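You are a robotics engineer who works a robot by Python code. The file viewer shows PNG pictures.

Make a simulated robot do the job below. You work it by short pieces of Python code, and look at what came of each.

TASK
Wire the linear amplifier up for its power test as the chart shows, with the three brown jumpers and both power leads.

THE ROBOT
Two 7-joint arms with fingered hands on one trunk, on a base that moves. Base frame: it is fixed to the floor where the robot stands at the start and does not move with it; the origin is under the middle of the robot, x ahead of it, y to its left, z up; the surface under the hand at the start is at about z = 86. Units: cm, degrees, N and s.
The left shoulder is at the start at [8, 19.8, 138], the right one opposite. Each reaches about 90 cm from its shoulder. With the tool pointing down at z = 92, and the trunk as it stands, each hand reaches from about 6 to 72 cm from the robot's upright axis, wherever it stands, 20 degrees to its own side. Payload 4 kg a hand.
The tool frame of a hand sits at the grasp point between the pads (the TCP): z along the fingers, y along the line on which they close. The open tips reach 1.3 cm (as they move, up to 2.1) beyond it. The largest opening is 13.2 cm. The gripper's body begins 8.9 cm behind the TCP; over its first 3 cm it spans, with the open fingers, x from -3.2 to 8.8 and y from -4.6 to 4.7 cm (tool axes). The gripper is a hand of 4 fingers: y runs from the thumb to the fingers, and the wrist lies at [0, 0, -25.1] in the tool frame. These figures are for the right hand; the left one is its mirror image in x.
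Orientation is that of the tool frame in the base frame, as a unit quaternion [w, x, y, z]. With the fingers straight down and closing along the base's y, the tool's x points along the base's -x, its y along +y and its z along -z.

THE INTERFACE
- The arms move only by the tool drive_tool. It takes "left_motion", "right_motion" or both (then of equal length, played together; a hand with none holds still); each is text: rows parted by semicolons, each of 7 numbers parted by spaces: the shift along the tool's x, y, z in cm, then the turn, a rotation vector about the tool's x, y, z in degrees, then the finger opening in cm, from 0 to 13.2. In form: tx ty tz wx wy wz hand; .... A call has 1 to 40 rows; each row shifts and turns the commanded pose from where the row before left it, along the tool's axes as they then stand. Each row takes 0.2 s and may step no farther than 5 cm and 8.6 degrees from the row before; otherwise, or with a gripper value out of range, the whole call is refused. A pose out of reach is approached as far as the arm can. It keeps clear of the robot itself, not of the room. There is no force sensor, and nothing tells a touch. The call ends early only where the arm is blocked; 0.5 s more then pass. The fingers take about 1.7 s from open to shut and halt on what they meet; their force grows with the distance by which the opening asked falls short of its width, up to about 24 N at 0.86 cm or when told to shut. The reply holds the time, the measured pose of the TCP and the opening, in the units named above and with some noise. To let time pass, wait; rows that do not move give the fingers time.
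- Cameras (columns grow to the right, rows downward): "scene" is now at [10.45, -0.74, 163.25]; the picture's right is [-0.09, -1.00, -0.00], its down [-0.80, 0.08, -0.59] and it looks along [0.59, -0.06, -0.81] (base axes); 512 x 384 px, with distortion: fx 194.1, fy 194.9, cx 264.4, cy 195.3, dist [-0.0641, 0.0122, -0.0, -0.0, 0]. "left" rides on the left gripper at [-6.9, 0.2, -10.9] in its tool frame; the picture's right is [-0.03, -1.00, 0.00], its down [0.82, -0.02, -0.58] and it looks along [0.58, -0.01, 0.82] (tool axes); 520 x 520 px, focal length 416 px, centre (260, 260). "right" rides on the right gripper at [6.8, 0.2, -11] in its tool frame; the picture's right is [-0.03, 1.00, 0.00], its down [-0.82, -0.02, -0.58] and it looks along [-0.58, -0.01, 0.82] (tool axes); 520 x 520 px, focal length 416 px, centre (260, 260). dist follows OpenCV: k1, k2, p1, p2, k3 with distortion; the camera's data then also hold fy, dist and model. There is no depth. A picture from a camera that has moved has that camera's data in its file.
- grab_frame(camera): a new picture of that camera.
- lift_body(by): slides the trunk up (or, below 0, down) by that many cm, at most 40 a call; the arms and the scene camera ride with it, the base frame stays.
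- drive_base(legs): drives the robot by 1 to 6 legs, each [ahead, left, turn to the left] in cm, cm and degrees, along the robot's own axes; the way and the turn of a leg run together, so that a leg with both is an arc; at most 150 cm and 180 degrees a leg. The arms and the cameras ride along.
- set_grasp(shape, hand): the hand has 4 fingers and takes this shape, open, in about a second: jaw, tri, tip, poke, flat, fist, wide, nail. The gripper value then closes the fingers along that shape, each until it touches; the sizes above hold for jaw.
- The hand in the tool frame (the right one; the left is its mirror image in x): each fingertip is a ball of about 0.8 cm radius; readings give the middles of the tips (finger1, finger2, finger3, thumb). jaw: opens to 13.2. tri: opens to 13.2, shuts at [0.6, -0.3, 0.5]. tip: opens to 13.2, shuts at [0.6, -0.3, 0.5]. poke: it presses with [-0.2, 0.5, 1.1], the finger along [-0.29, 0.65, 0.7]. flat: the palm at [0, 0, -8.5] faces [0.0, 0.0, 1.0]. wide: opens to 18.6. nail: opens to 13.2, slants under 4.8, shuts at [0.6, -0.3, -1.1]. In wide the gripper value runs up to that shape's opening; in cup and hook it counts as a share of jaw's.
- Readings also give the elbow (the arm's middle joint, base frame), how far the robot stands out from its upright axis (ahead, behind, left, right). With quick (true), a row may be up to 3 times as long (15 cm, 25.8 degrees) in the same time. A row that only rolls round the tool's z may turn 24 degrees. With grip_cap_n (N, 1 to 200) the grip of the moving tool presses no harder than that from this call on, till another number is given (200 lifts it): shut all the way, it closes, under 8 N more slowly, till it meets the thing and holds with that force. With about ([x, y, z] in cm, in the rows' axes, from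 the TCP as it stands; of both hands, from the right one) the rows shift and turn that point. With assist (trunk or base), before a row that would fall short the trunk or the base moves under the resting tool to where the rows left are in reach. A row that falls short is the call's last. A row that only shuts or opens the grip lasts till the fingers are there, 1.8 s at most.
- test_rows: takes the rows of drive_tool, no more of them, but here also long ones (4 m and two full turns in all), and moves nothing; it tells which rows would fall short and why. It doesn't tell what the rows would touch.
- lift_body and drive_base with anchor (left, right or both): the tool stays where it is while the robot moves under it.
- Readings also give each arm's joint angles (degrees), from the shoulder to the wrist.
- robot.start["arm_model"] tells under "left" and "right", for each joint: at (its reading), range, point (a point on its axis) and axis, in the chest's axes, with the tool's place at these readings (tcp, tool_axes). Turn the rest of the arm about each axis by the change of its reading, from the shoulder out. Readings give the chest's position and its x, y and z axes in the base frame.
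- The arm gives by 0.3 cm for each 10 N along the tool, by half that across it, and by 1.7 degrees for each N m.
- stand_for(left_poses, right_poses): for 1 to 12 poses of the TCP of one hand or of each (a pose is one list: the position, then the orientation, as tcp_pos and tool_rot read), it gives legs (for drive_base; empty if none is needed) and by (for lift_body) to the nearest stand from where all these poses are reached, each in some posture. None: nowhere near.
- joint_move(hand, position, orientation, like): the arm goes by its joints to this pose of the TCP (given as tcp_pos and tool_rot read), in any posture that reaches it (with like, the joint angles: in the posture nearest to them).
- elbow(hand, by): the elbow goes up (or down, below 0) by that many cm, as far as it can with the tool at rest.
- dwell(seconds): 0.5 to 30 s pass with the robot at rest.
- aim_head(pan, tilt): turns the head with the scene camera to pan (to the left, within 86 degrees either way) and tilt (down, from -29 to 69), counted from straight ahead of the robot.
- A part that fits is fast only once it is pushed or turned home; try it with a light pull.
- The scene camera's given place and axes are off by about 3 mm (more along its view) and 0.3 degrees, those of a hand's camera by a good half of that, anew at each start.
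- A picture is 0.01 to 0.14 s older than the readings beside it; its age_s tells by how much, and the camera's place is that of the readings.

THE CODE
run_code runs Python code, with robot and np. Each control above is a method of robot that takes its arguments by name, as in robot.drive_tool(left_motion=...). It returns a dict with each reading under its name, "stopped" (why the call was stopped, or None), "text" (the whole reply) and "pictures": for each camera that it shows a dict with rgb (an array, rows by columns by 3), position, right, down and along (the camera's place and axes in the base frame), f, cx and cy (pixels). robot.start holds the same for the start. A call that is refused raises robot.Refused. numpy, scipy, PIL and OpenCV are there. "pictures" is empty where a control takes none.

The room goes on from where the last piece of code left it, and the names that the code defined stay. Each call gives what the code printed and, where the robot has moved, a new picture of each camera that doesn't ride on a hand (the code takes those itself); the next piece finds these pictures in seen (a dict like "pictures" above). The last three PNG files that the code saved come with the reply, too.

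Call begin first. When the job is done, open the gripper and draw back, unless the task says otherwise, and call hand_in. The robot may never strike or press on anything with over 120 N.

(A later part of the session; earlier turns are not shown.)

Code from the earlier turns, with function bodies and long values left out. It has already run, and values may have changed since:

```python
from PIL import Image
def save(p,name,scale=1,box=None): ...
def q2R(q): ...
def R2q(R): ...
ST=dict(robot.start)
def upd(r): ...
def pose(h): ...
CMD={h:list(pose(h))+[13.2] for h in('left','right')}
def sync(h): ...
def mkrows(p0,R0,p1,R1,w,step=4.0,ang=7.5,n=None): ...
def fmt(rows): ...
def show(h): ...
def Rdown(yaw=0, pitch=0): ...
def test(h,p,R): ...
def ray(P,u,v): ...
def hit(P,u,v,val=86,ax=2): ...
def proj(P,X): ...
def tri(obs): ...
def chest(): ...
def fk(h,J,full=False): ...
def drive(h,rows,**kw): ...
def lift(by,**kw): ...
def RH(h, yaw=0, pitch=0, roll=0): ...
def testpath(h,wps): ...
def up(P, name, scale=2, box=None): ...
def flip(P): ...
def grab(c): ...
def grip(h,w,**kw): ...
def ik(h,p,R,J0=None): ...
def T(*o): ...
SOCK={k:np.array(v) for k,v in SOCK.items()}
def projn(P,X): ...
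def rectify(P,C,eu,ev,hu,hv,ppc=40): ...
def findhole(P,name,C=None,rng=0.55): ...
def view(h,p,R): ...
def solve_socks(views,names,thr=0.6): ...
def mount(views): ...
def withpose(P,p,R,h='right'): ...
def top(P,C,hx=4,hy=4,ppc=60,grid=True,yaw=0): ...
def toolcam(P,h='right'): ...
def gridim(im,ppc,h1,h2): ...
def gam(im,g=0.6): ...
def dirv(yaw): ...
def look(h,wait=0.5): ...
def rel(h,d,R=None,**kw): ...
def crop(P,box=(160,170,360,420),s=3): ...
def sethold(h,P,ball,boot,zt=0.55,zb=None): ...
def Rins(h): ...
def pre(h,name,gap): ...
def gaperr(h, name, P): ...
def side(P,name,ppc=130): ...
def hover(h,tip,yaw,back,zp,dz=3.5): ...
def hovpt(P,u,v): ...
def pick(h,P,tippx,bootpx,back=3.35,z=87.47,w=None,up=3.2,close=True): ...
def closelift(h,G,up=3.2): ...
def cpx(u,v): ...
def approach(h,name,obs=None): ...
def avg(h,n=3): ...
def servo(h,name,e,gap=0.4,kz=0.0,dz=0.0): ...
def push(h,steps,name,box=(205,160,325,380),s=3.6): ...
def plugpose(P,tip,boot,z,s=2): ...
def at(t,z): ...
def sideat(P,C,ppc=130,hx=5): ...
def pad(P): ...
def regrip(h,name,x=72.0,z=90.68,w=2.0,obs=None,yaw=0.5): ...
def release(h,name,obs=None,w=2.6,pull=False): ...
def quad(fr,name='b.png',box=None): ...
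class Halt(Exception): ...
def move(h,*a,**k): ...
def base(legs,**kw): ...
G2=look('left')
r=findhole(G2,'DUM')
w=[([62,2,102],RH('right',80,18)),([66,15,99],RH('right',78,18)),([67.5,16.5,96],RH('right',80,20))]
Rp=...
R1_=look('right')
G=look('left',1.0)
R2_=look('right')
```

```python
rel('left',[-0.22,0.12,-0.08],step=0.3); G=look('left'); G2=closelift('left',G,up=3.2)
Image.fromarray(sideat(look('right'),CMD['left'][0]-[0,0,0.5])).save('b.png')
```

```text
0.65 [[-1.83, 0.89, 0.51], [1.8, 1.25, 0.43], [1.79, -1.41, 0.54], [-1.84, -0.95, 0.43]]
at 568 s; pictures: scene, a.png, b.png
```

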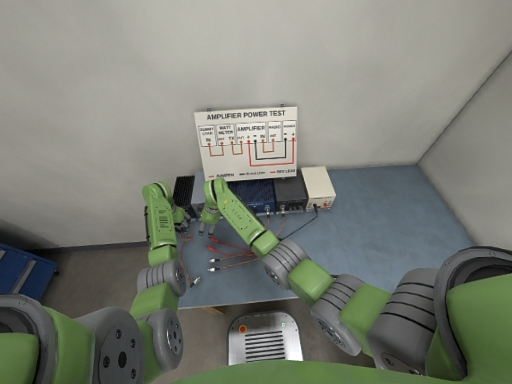

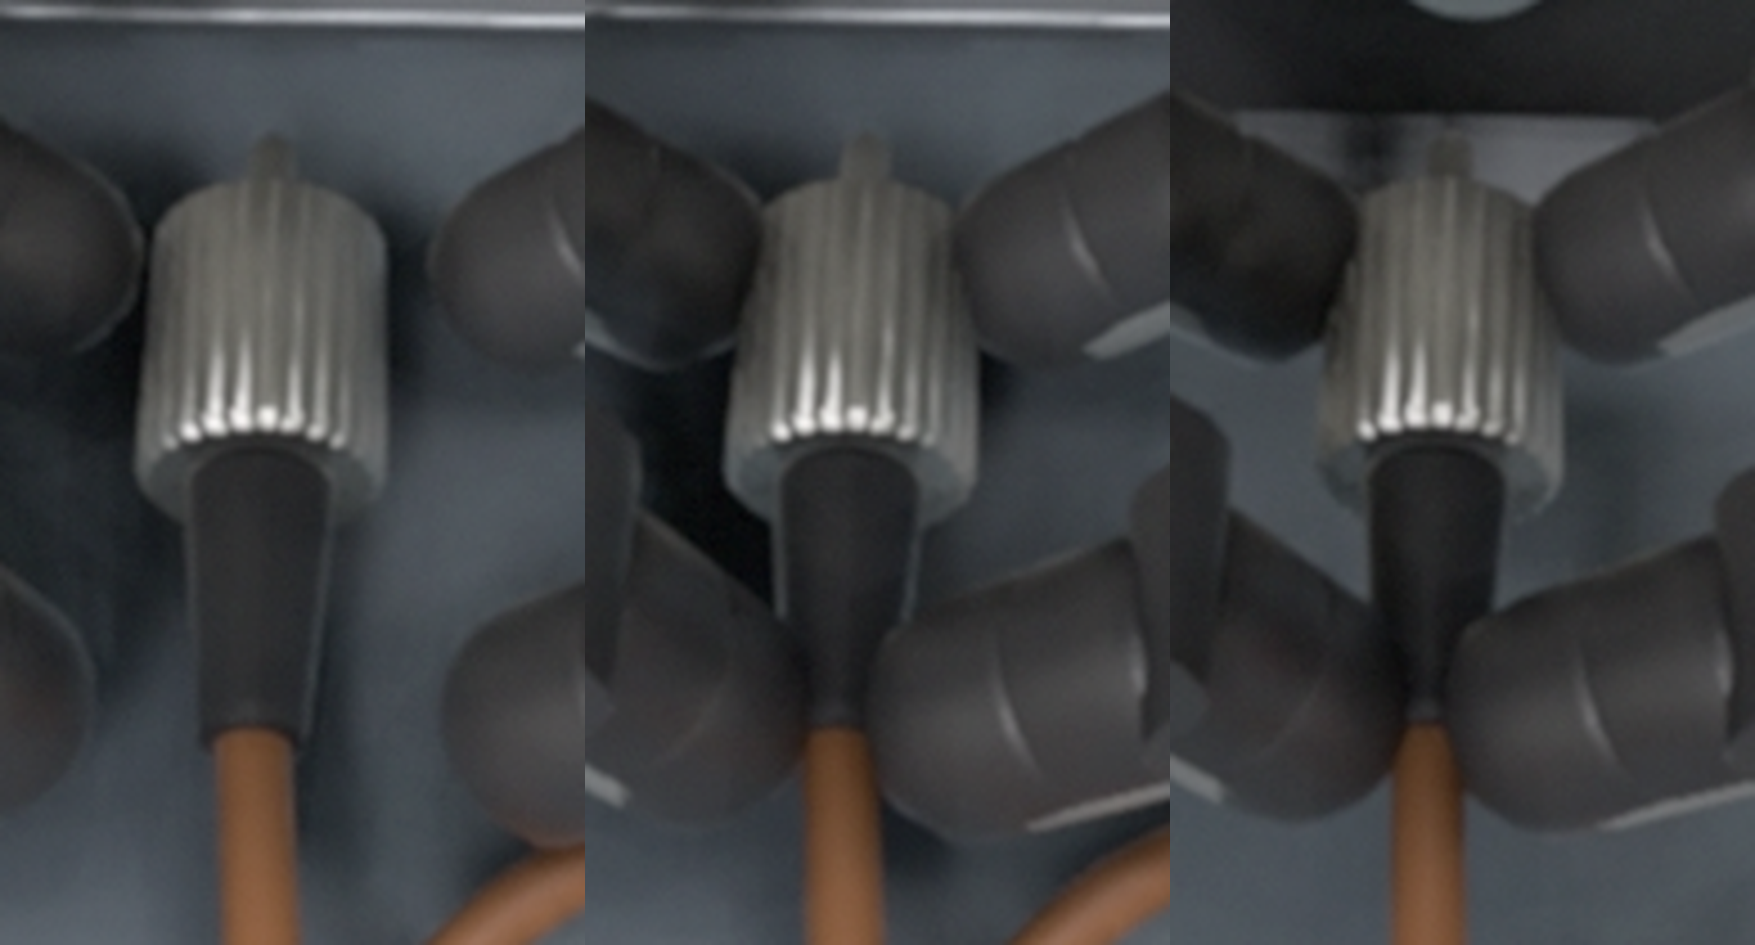

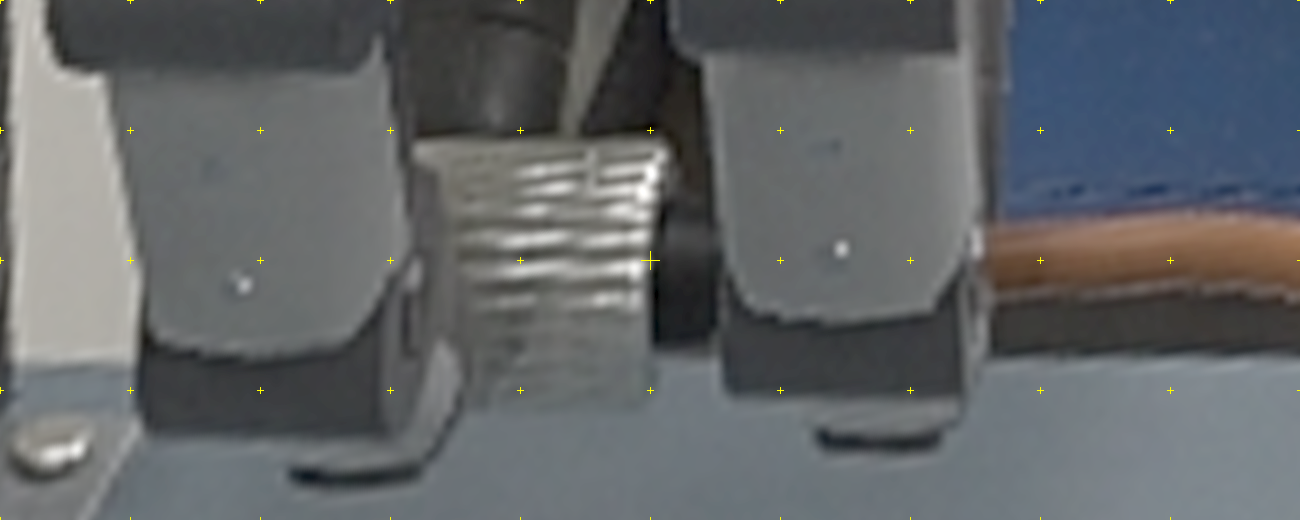

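```python
SOCK['DUM'][1]=29.55
sethold('left',G2,cpx(1452,156),cpx(1427,735),0.52,0.47)
e=approach('left','DUM'); Image.fromarray(side(look('right'),'DUM')).save('b.png')
```

```text
tip [2.94 0.09 0.52] dir [1.   0.01 0.01] len 5.0781991567298865
hole-tip [ 2.25 -0.06 -0.27] score 0.91 px [266.18 182.44] | cmd [69.95 29.6  90.71] read [69.91 29.75 90.77]
hole-tip [ 0.82  0.16 -0.15] score 0.74 px [259.29 206.66] | cmd [71.15 29.54 90.71] read [71.14 29.46 90.89]
at 571 s; pictures: scene, a.png, b.png
```

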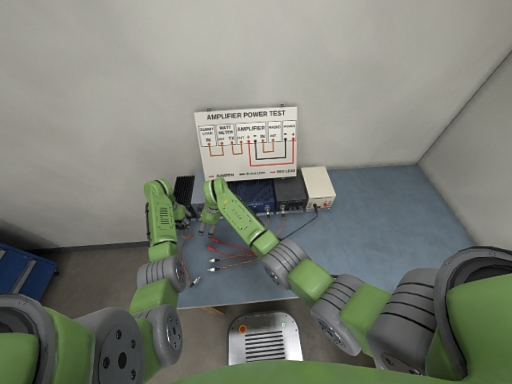

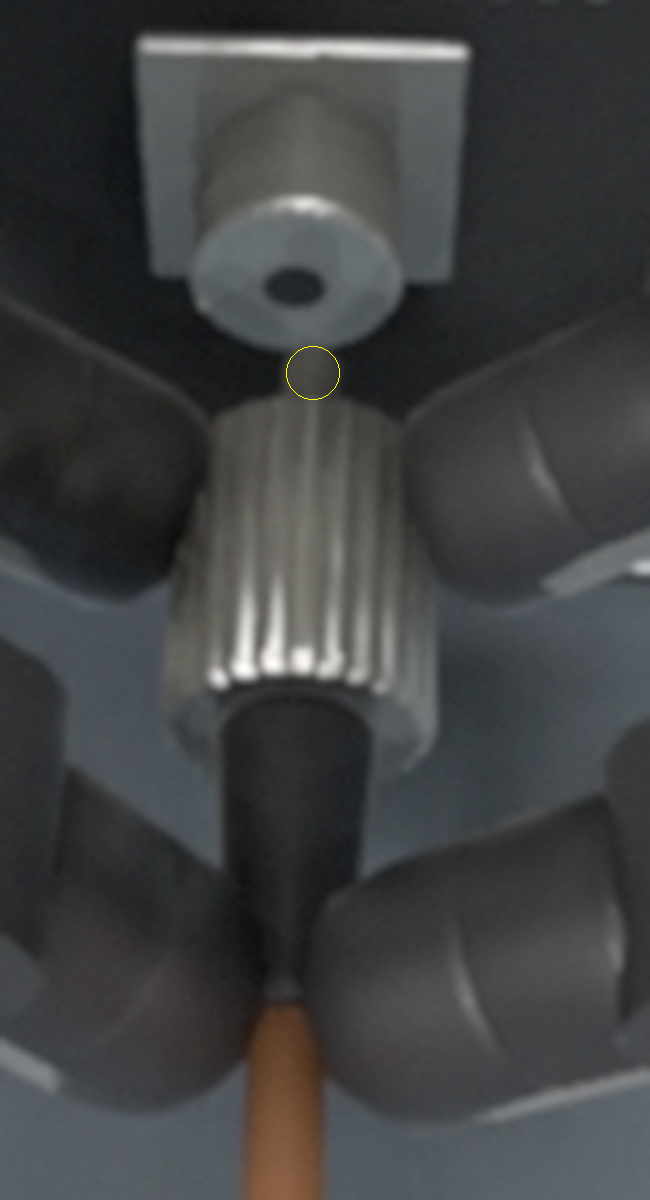

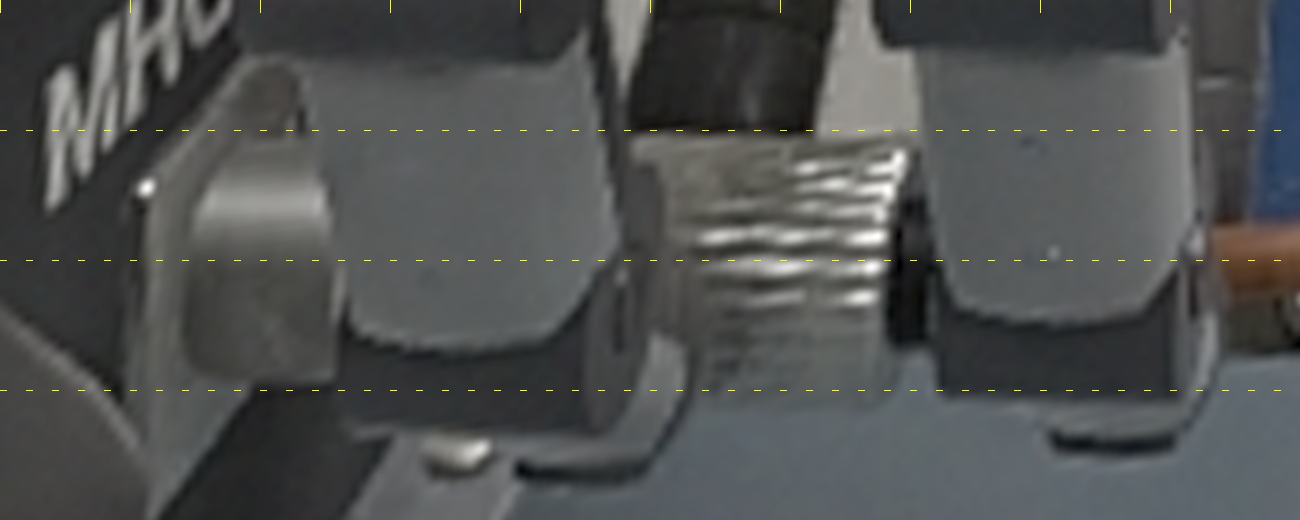

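```python
sethold('left',G2,cpx(1450,156),cpx(1427,735),0.72,0.67)
e=gaperr('left','DUM',look('left'))
e,P=servo('left','DUM',e,gap=0.4)
s0=side(look('right'),'DUM',100)
PP=push('left',[0.4,0.4],'DUM',s=5); Image.fromarray(np.vstack([s0,side(look('right'),'DUM',100)])).save('b.png')
```

```text
tip [3.11 0.07 0.72] dir [1.   0.01 0.01] len 5.1626923741342905
hole-tip [0.65 0.14 0.02] score 0.74 px [259.3  206.96] | cmd [71.15 29.54 90.71] read [71.14 29.46 90.89]
hole-tip [ 0.76  0.07 -0.26] score 0.74 px [261.1  210.06] | cmd [71.4  29.64 90.71] read [71.35 29.55 90.82]
[71.8  29.64 90.71] [71.79 29.67 90.98] lag 0.01
[72.2  29.64 90.71] [72.12 29.52 90.86] lag 0.08
at 577 s; pictures: scene, a.png, b.png
```

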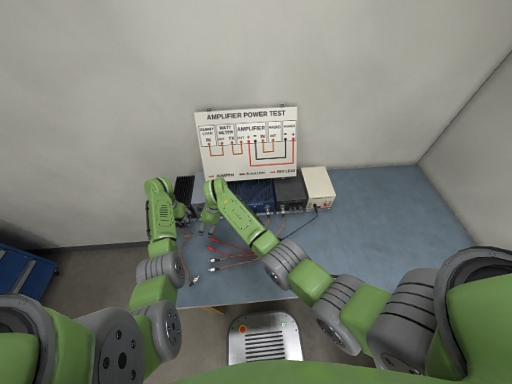

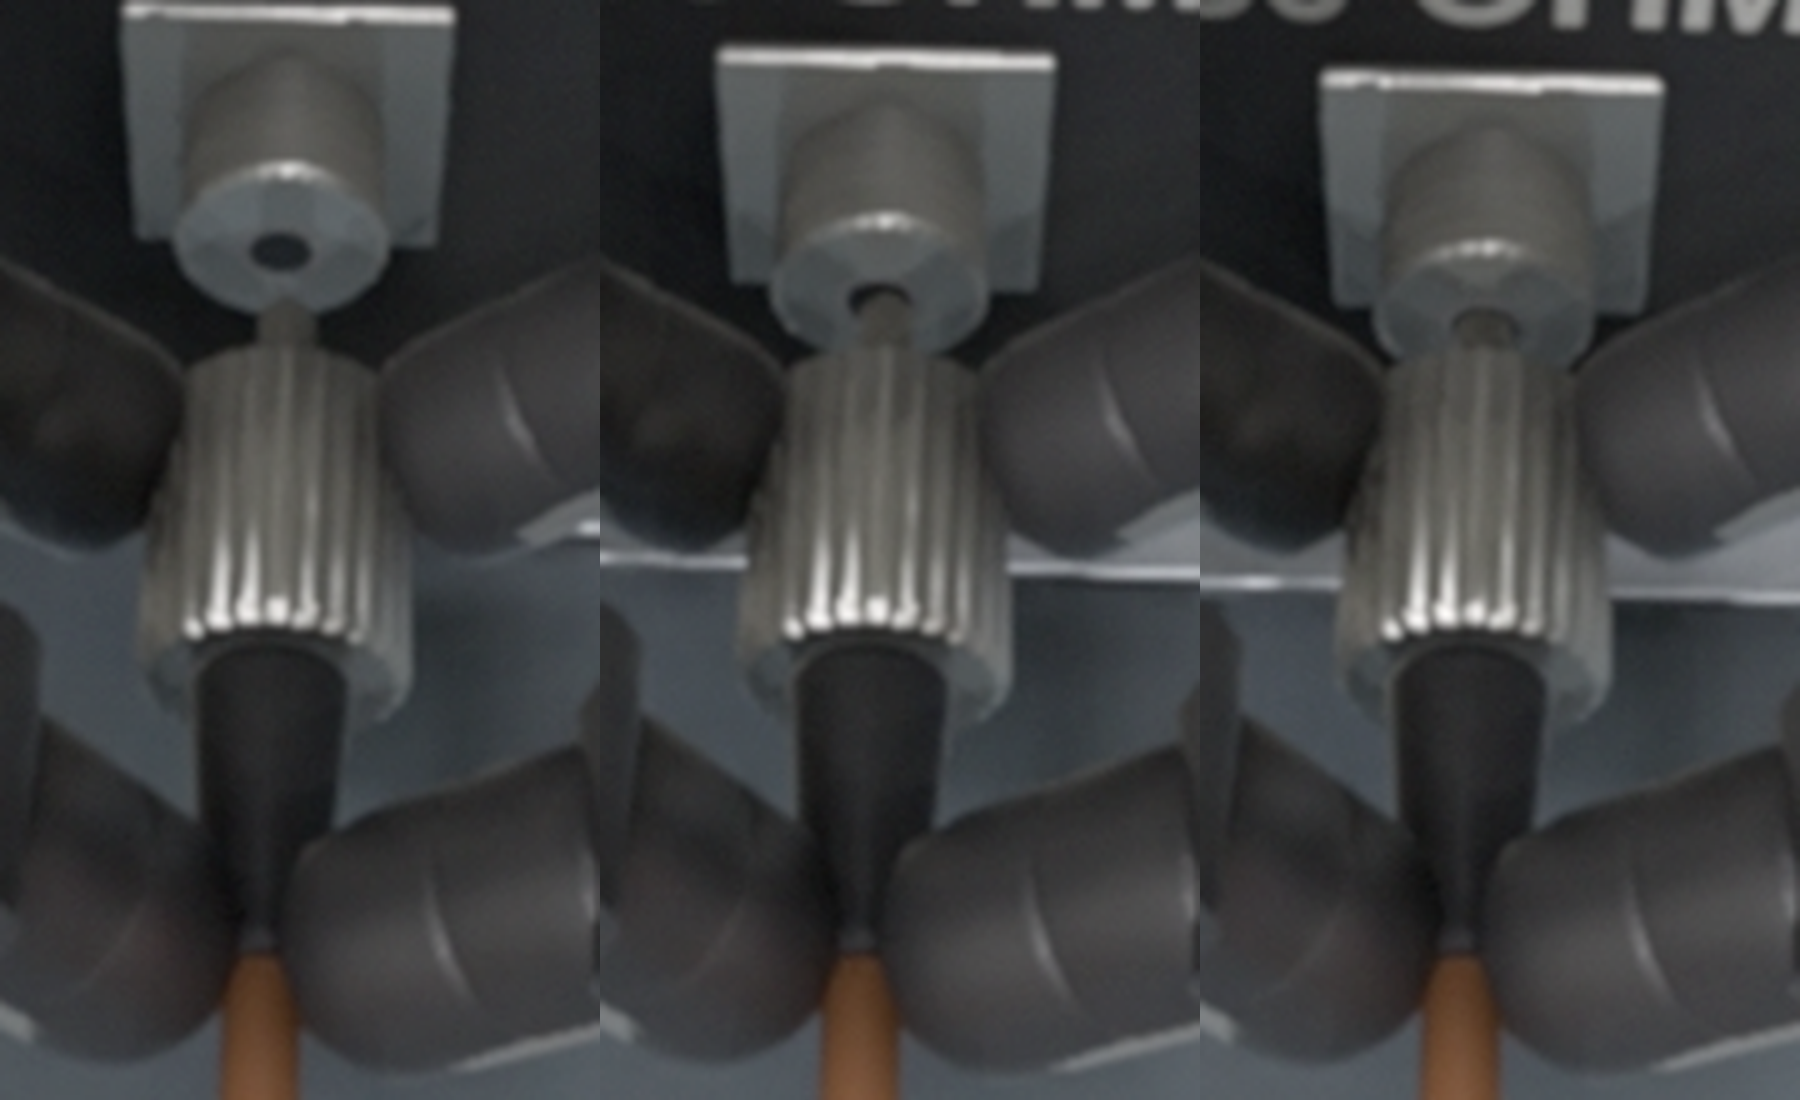

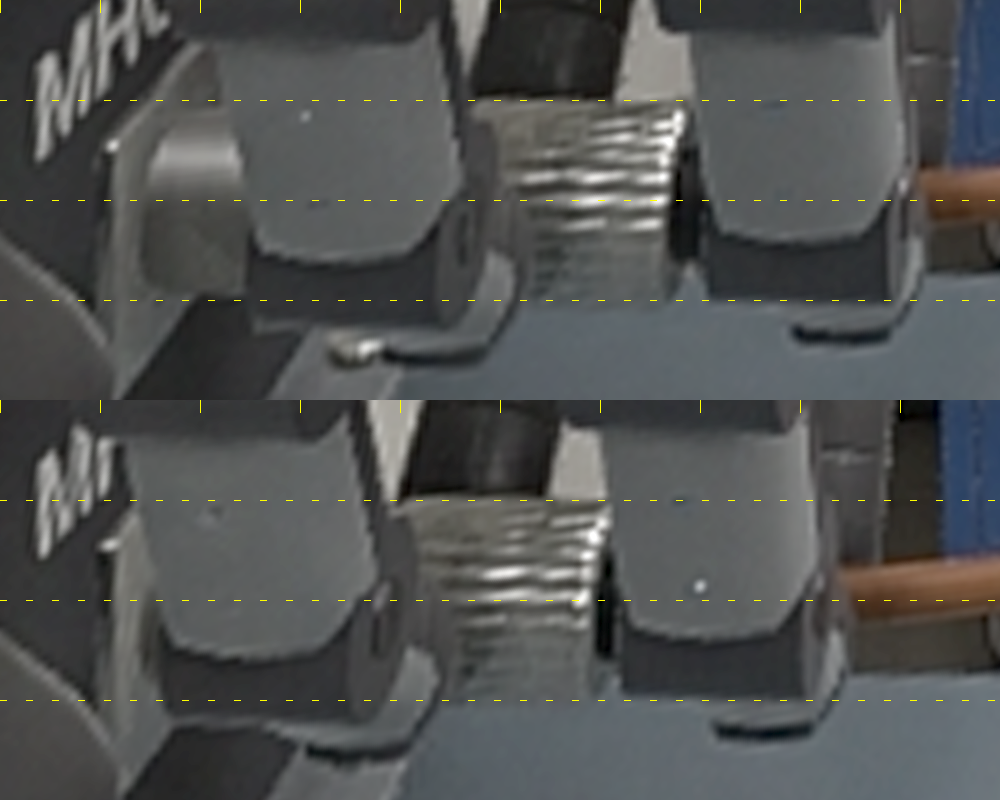

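```python
def push(h,steps,name,box=(205,160,325,380),s=3.6,kz=0.0):
    PP=[look(h)]
    for d in steps:
        rel(h,[d,0,kz*d],step=0.2,tol=2); P=look(h); PP.append(P); lag=CMD[h][0][0]-P['tcp'][0][0]; print(CMD[h][0],P['tcp'][0],'lag %.2f'%lag)
        if lag>0.95: break
    Image.fromarray(np.hstack([crop(q,box,s) for q in PP[-4:]])).save('a.png'); return PP
PP=push('left',[0.6,0.5,0.5,0.3],'DUM',kz=0.08); Image.fromarray(side(look('right'),'DUM')).save('b.png')
```

```text
[72.8  29.64 90.76] [72.41 29.63 90.96] lag 0.39
[73.3  29.64 90.8 ] [72.88 29.6  90.99] lag 0.42
[73.8  29.64 90.84] [72.99 29.69 90.94] lag 0.81
[74.1  29.64 90.86] [73.   29.69 90.94] lag 1.10
at 584 s; pictures: scene, a.png, b.png
```

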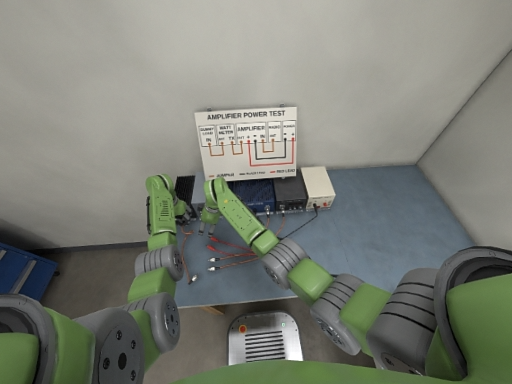

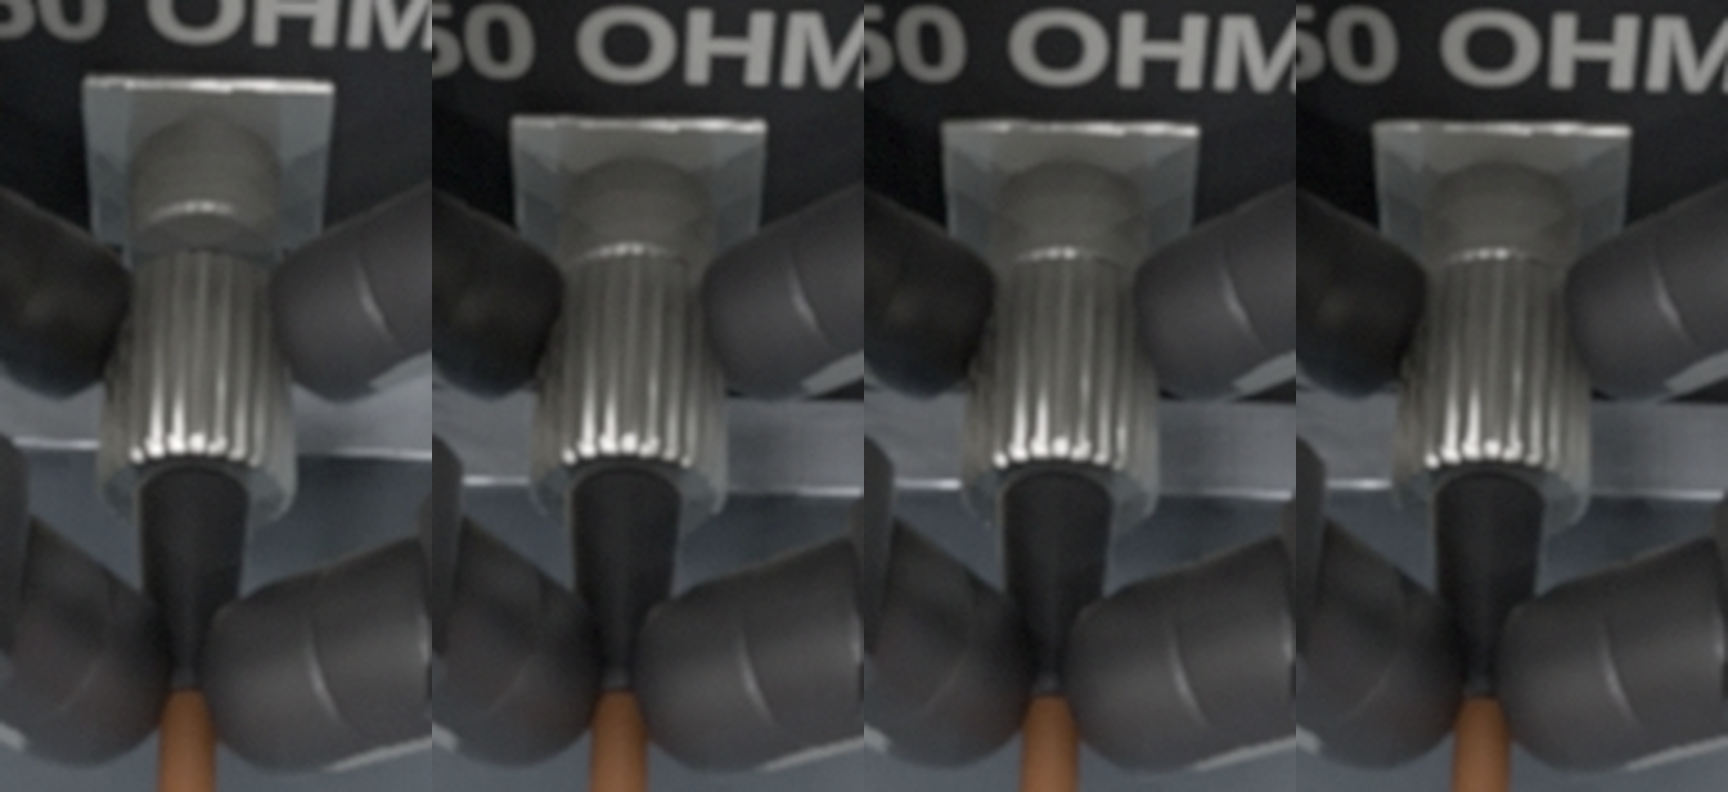

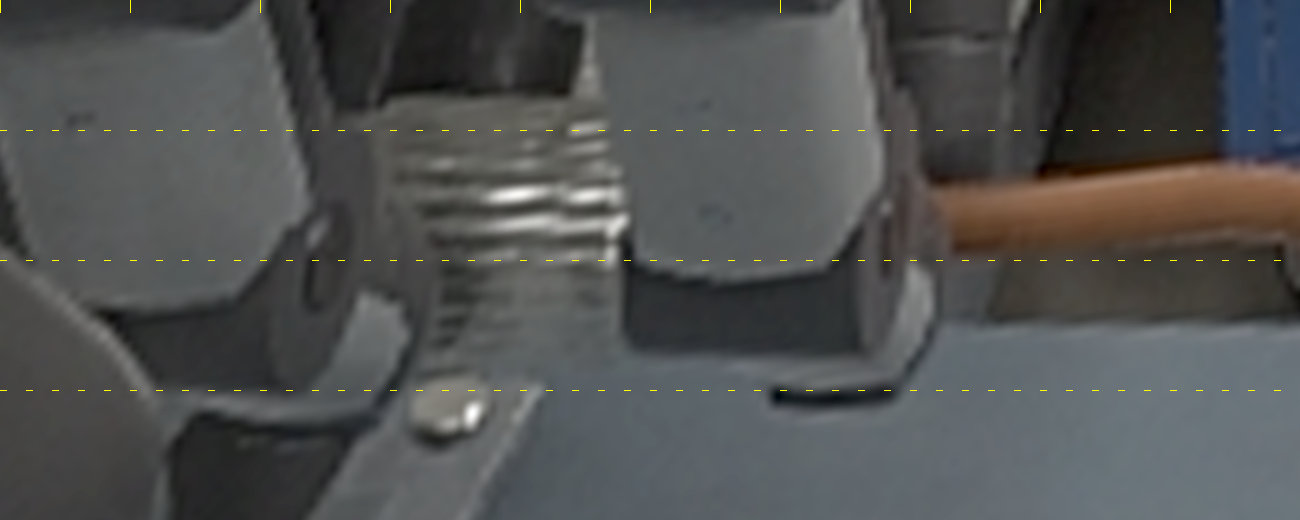

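```python
def release(h,name,obs=None,w=2.6,pull=False,dz=None):
    p=CMD[h][0].copy(); m=pose(h)[0]; p[0]=m[0]+0.2
    p[2]=(m[2]+0.15) if dz is None else p[2]+dz
    move(h,p,step=0.3,tol=2)
    if pull:
        grip(h,0,grip_cap_n=2); rel(h,[-0.5,0,0],step=0.2,tol=2)
    grip(h,w,grip_cap_n=200); rel(h,[-0.3,0,0.3],step=0.5); rel(h,[-0.5,0,4],step=1.5)
    if obs: Image.fromarray(side(avg(obs),name)).save('b.png')
    r=look(h); Image.fromarray(crop(r,(190,200,340,420),5)).save('a.png'); return r
r2=release('left','DUM','right',pull=True,dz=-0.12)
move('left',[66,32,101],RH('left',0,5)); move('left',[60,44,104],RH('left',0,10))
move('right',[64,12,101],RH('right',78,18)); grip('right',13.2); move('right',[55,6,101],RH('right',85,10)); P=look('right'); save(P,'a.png',2)
```

```text
at 598 s; pictures: scene, b.png, a.png
```

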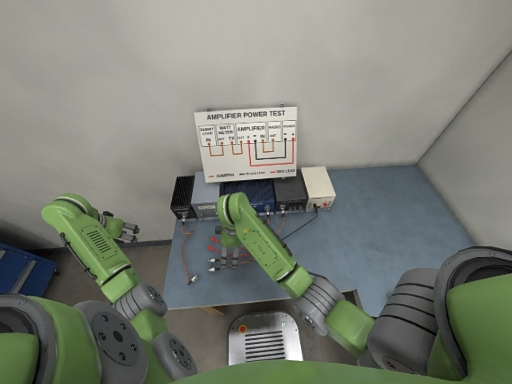

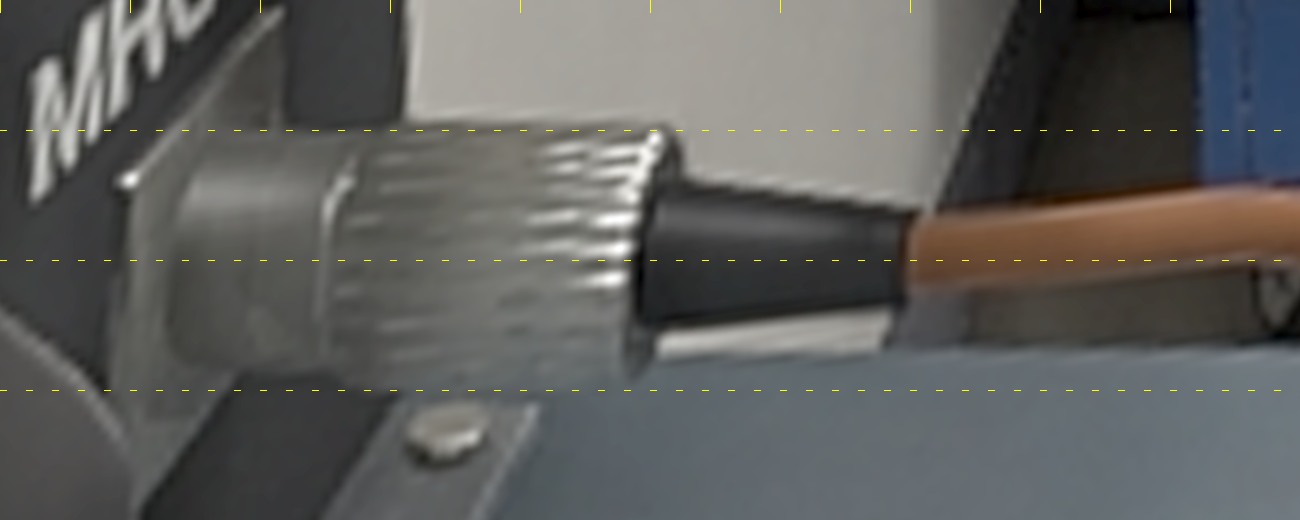

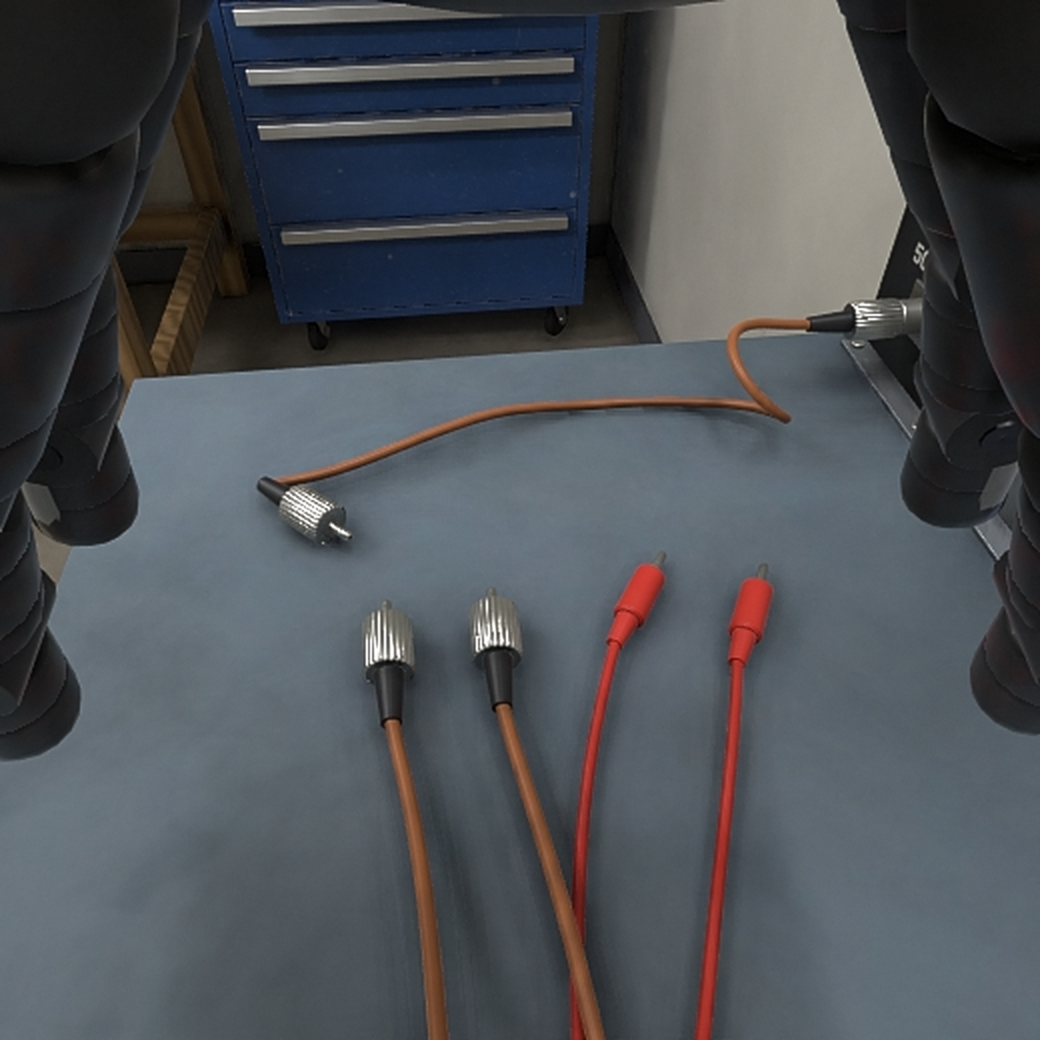

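```python
t1,y1=plugpose(P,(351,537),(264,484),86.95)
move('right',[60,-15,103],RH('right',60,10)); move('left',[62,40,103],RH('left',0,10))
base([[-11,0,0]]); show('left')
g=t1-0.5*dirv(y1)
w=[([50,28,99],RH('left',y1/2,0)),(at(g,95),RH('left',y1)),(at(g,87.4),RH('left',y1)),(at(g+[-1,0,0],89),RH('left',-130))]
if testpath('left',w):
    move('left',*w[0],w=2.7); move('left',*w[1]); P=hover('left',t1,y1,2.5,86.95); show('left')
```

```text
tip [49.65 21.55 86.95] yaw -43.9 len 5.29
base [5.28, -3.1, -0.1] [5.38, -2.85, 143.37]
left p [ 51.26  39.82 103.1 ] x [ 0.99 -0.    0.17] y [-0. -1. -0.] z [ 0.17  0.   -0.99] w 2.56 J [34.6, -11.4, 59.0, 67.7, 134.7, 136.1, 6.3] t 604.2
every row is in reach
  err [-0.23  0.08  0.44] 0.3
read-cmd [-0.22  0.03  0.45] 2.56
left p [47.63 23.31 91.4 ] x [ 0.72 -0.69  0.  ] y [-0.69 -0.72 -0.  ] z [ 0.  0. -1.] w 2.56 J [10.8, -24.6, 52.6, 72.0, 136.8, 123.8, -7.7] t 608.4
at 608 s; pictures: scene, a.png
```

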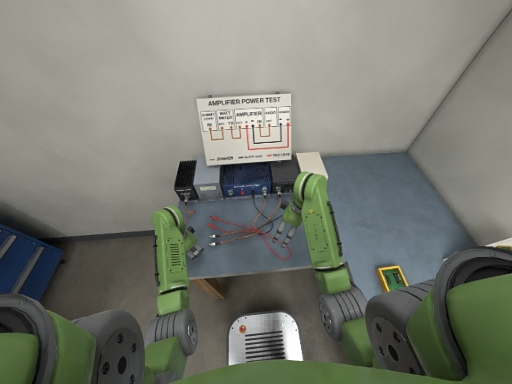

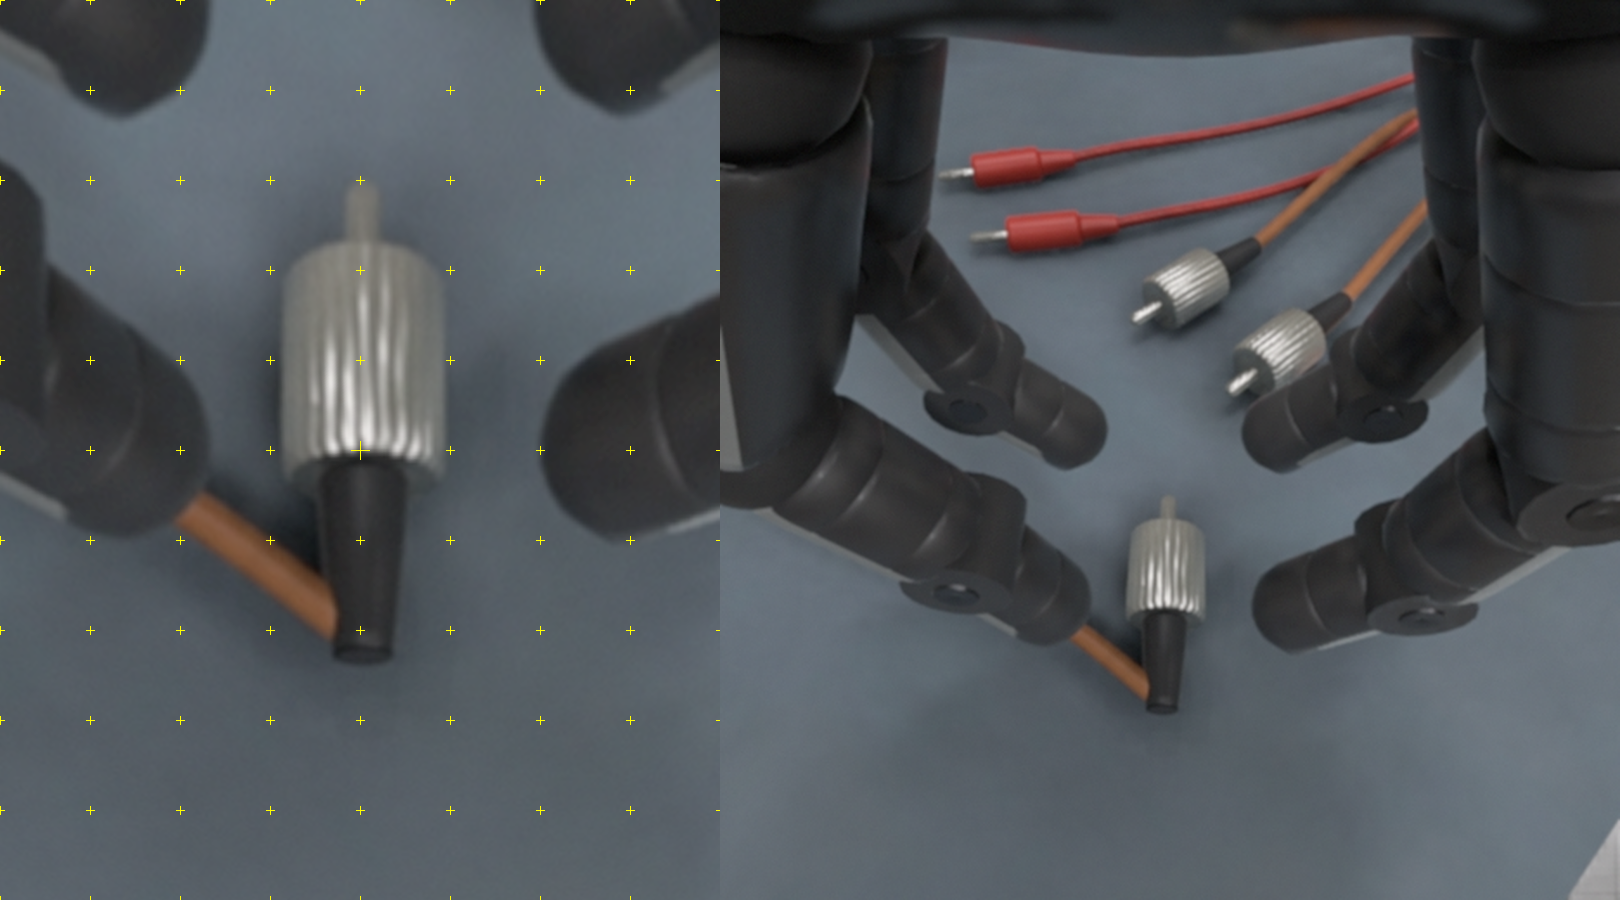

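```python
CMD['left'][0]=CMD['left'][0]+np.array([-0.2,0.05,0.35])
a=hovpt(P,363,178); b=hovpt(P,362,655); yaw=np.degrees(np.arctan2(a[1]-b[1],a[0]-b[0])); print(a,b,yaw)
def rearpose(pt,yaw,pitch=25):
    R=RH('left',yaw,pitch); return np.array(pt,float)-R@np.array([-1.8,0,0.5]),R
c=a-2.1*dirv(yaw); c[2]=87.0
move('left',*rearpose(c+[0,0,3],yaw),w=2.5,step=1.5); move('left',*rearpose(c,yaw),step=0.5)
G=look('left'); save(G,'a.png',2); print(G['tcp'][0]-CMD['left'][0])
```

```text
[49.65 21.51 86.95] [45.83 25.19 86.95] -44.00311525154203
!! ['left hand out of reach, approached as far as the arm can: row 6 (row 6: joint 5 at its end (1 is at the shoulder); short by 0.4 cm and 0.0 degrees)']
  err [-0.07  0.11  0.68] 0.1
Traceback (most recent call last):
  File "code99", line 7, in <module>
    move('left',*rearpose(c+[0,0,3],yaw),w=2.5,step=1.5); move('left',*rearpose(c,yaw),step=0.5)
                                                          ~~~~^^^^^^^^^^^^^^^^^^^^^^^^^^^^^^^^^^
  File "code82", line 6, in move
    if out.get('stopped') or 'short' in out['text']: raise Halt('halted')
                                                     ^^^^^^^^^^^^^^^^^^^^
Halt: halted
at 613 s; pictures: scene
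```

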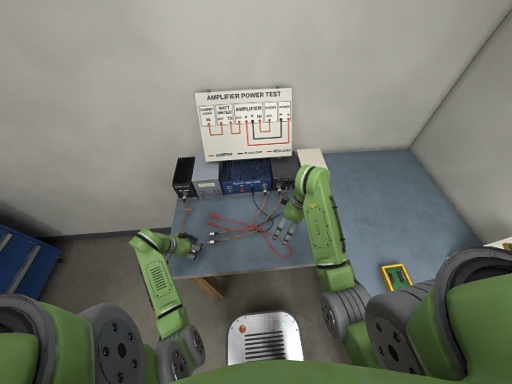

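```python
show('left'); c0=list(ST['chest position'])
for dz in (0,-8):
    ST['chest position']=[c0[0],c0[1],c0[2]+dz]
    for pit in (15,22):
        for y_ in (-44,-90,-140):
            pt=b+3.2*dirv(y_); pt[2]=87
            print(dz,pit,y_,ik('left',*rearpose(pt,y_,pit)))
ST['chest position']=c0
G=look('left'); save(G,'a.png',1.5)
```

```text
left p [49.09 22.09 88.89] x [ 0.65 -0.63  0.42] y [-0.69 -0.72  0.  ] z [ 0.3  -0.3  -0.91] w 2.39 J [24.5, -12.0, 13.1, 103.2, 164.9, 115.5, -12.9] t 613.0
0 15 -44 (array([ 17.,  -9.,  15., 100., 152., 121.,  -9.]), 0.0)
0 15 -90 (array([ 17., -12.,  25.,  91., 143., 137., -65.]), 0.0)
0 15 -140 (array([  15.,  -24.,   54.,   67.,  131.,  142., -119.]), 0.0)
0 22 -44 (array([ 22., -11.,  13., 102., 161., 116., -11.]), 0.0)
0 22 -90 (array([ 22., -10.,  25.,  88., 148., 140., -70.]), 0.0)
0 22 -140 (array([  17.,  -21.,   61.,   52.,  131.,  145., -123.]), 0.0)
-8 15 -44 (array([ 17., -14.,  30., 101., 139., 141., -20.]), 0.0)
-8 15 -90 (array([ 17., -27.,  59.,  78., 134., 149., -72.]), 0.0)
-8 15 -140 (array([  15.,  -39.,   87.,   50.,  127.,  147., -123.]), 0.0)
-8 22 -44 (array([ 22., -14.,  25., 107., 150., 136., -19.]), 0.0)
-8 22 -90 (array([ 22., -26.,  60.,  74., 139., 152., -77.]), 0.0)
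-8 22 -140 (array([  17.,  -33.,   93.,   33.,  127.,  150., -127.]), 0.0)
at 614 s; pictures: scene, a.png
```

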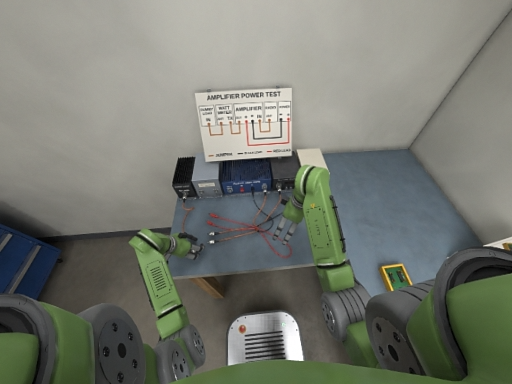

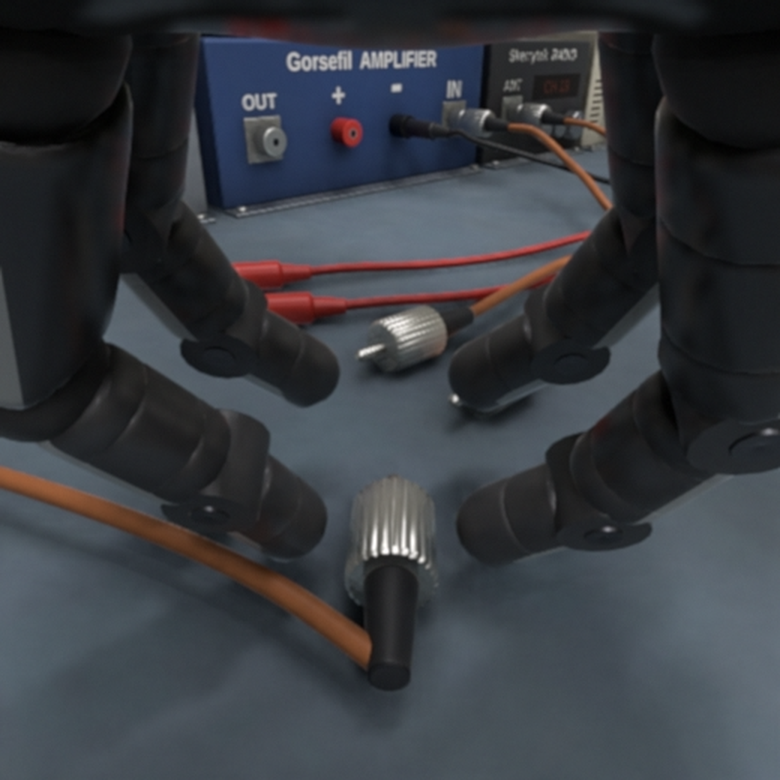

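```python
move('left',*rearpose(c+[0,0,0.8],yaw,20),step=0.5); move('left',*rearpose(c,yaw,20),step=0.4)
grip('left',0,grip_cap_n=7); grip('left',0,grip_cap_n=14); fr=[look('left')]; print(ST['left_fingertips'])
for y_,z_ in ((yaw,88.2),(-70,88.2),(-100,88.2),(-125,88.0),(-142,87.6)):
    pt=b+3.3*dirv(y_); pt[2]=z_; move('left',*rearpose(pt,y_,20),step=0.6,ang=4)
    if y_ in(-100,): fr.append(look('left'))
pt[2]=87.05; move('left',*rearpose(pt,-142,20),step=0.3); fr.append(look('left'))
grip('left',2.6,grip_cap_n=200); fr.append(look('left',1.0)); quad(fr)
```

```text
[[-1.83, 1.68, 0.52], [1.81, 0.64, 0.34], [1.84, -0.43, 0.49], [-1.8, -1.11, 0.5]]
at 630 s; pictures: scene, b.png
```

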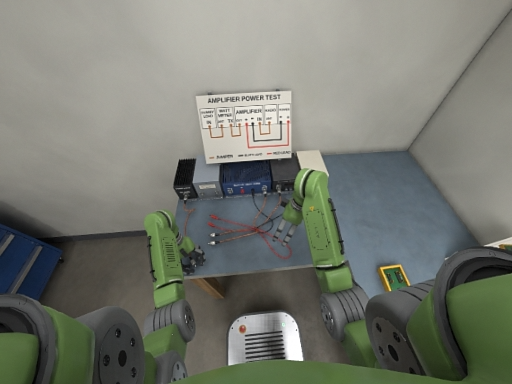

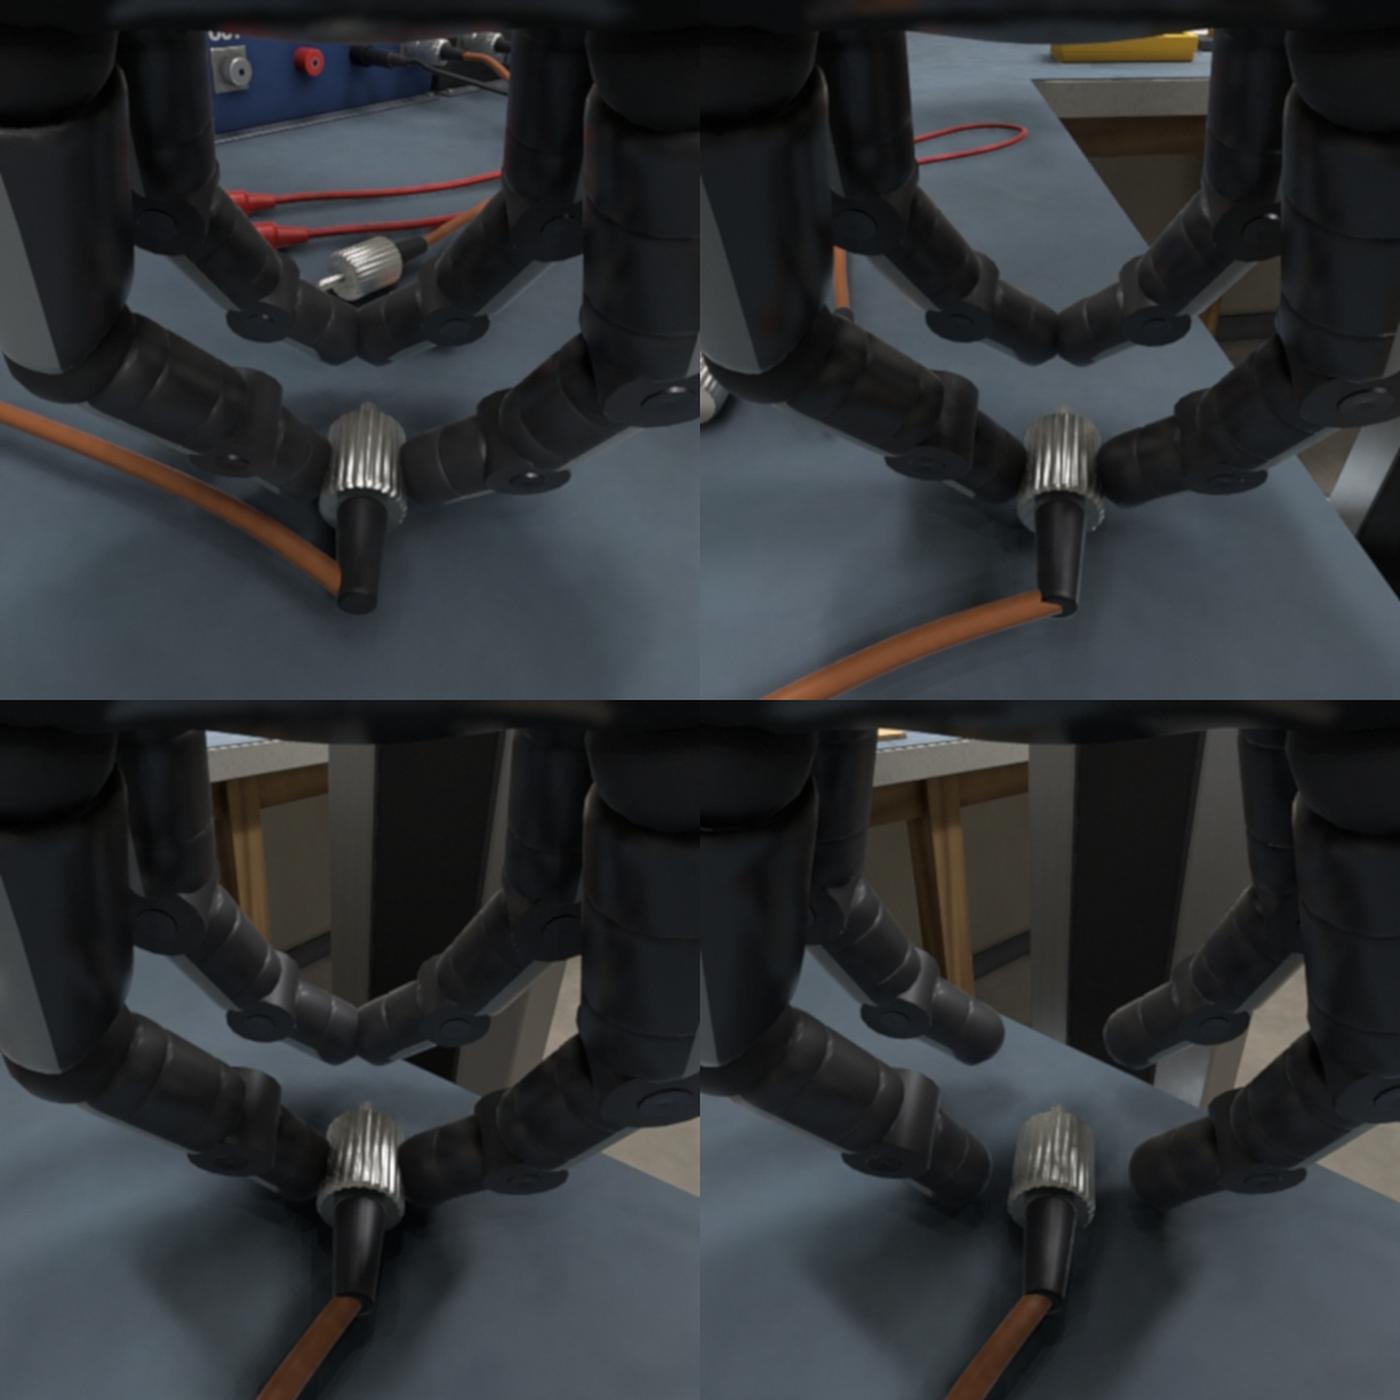

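```python
rel('left',[0,0,3],step=1); t1=b+5.35*dirv(-143)
P=hover('left',t1,-143,3.3,86.95); show('left')
```

```text
read-cmd [-0.12 -0.11 -0.1 ] 2.52
left p [44.08 23.85 90.85] x [-0.8 -0.6  0. ] y [-0.6  0.8 -0. ] z [ 0. -0. -1.] w 2.52 J [13.4, -25.2, 41.6, 87.6, 132.7, 130.6, -113.5] t 632.4
at 632 s; pictures: scene, a.png
```

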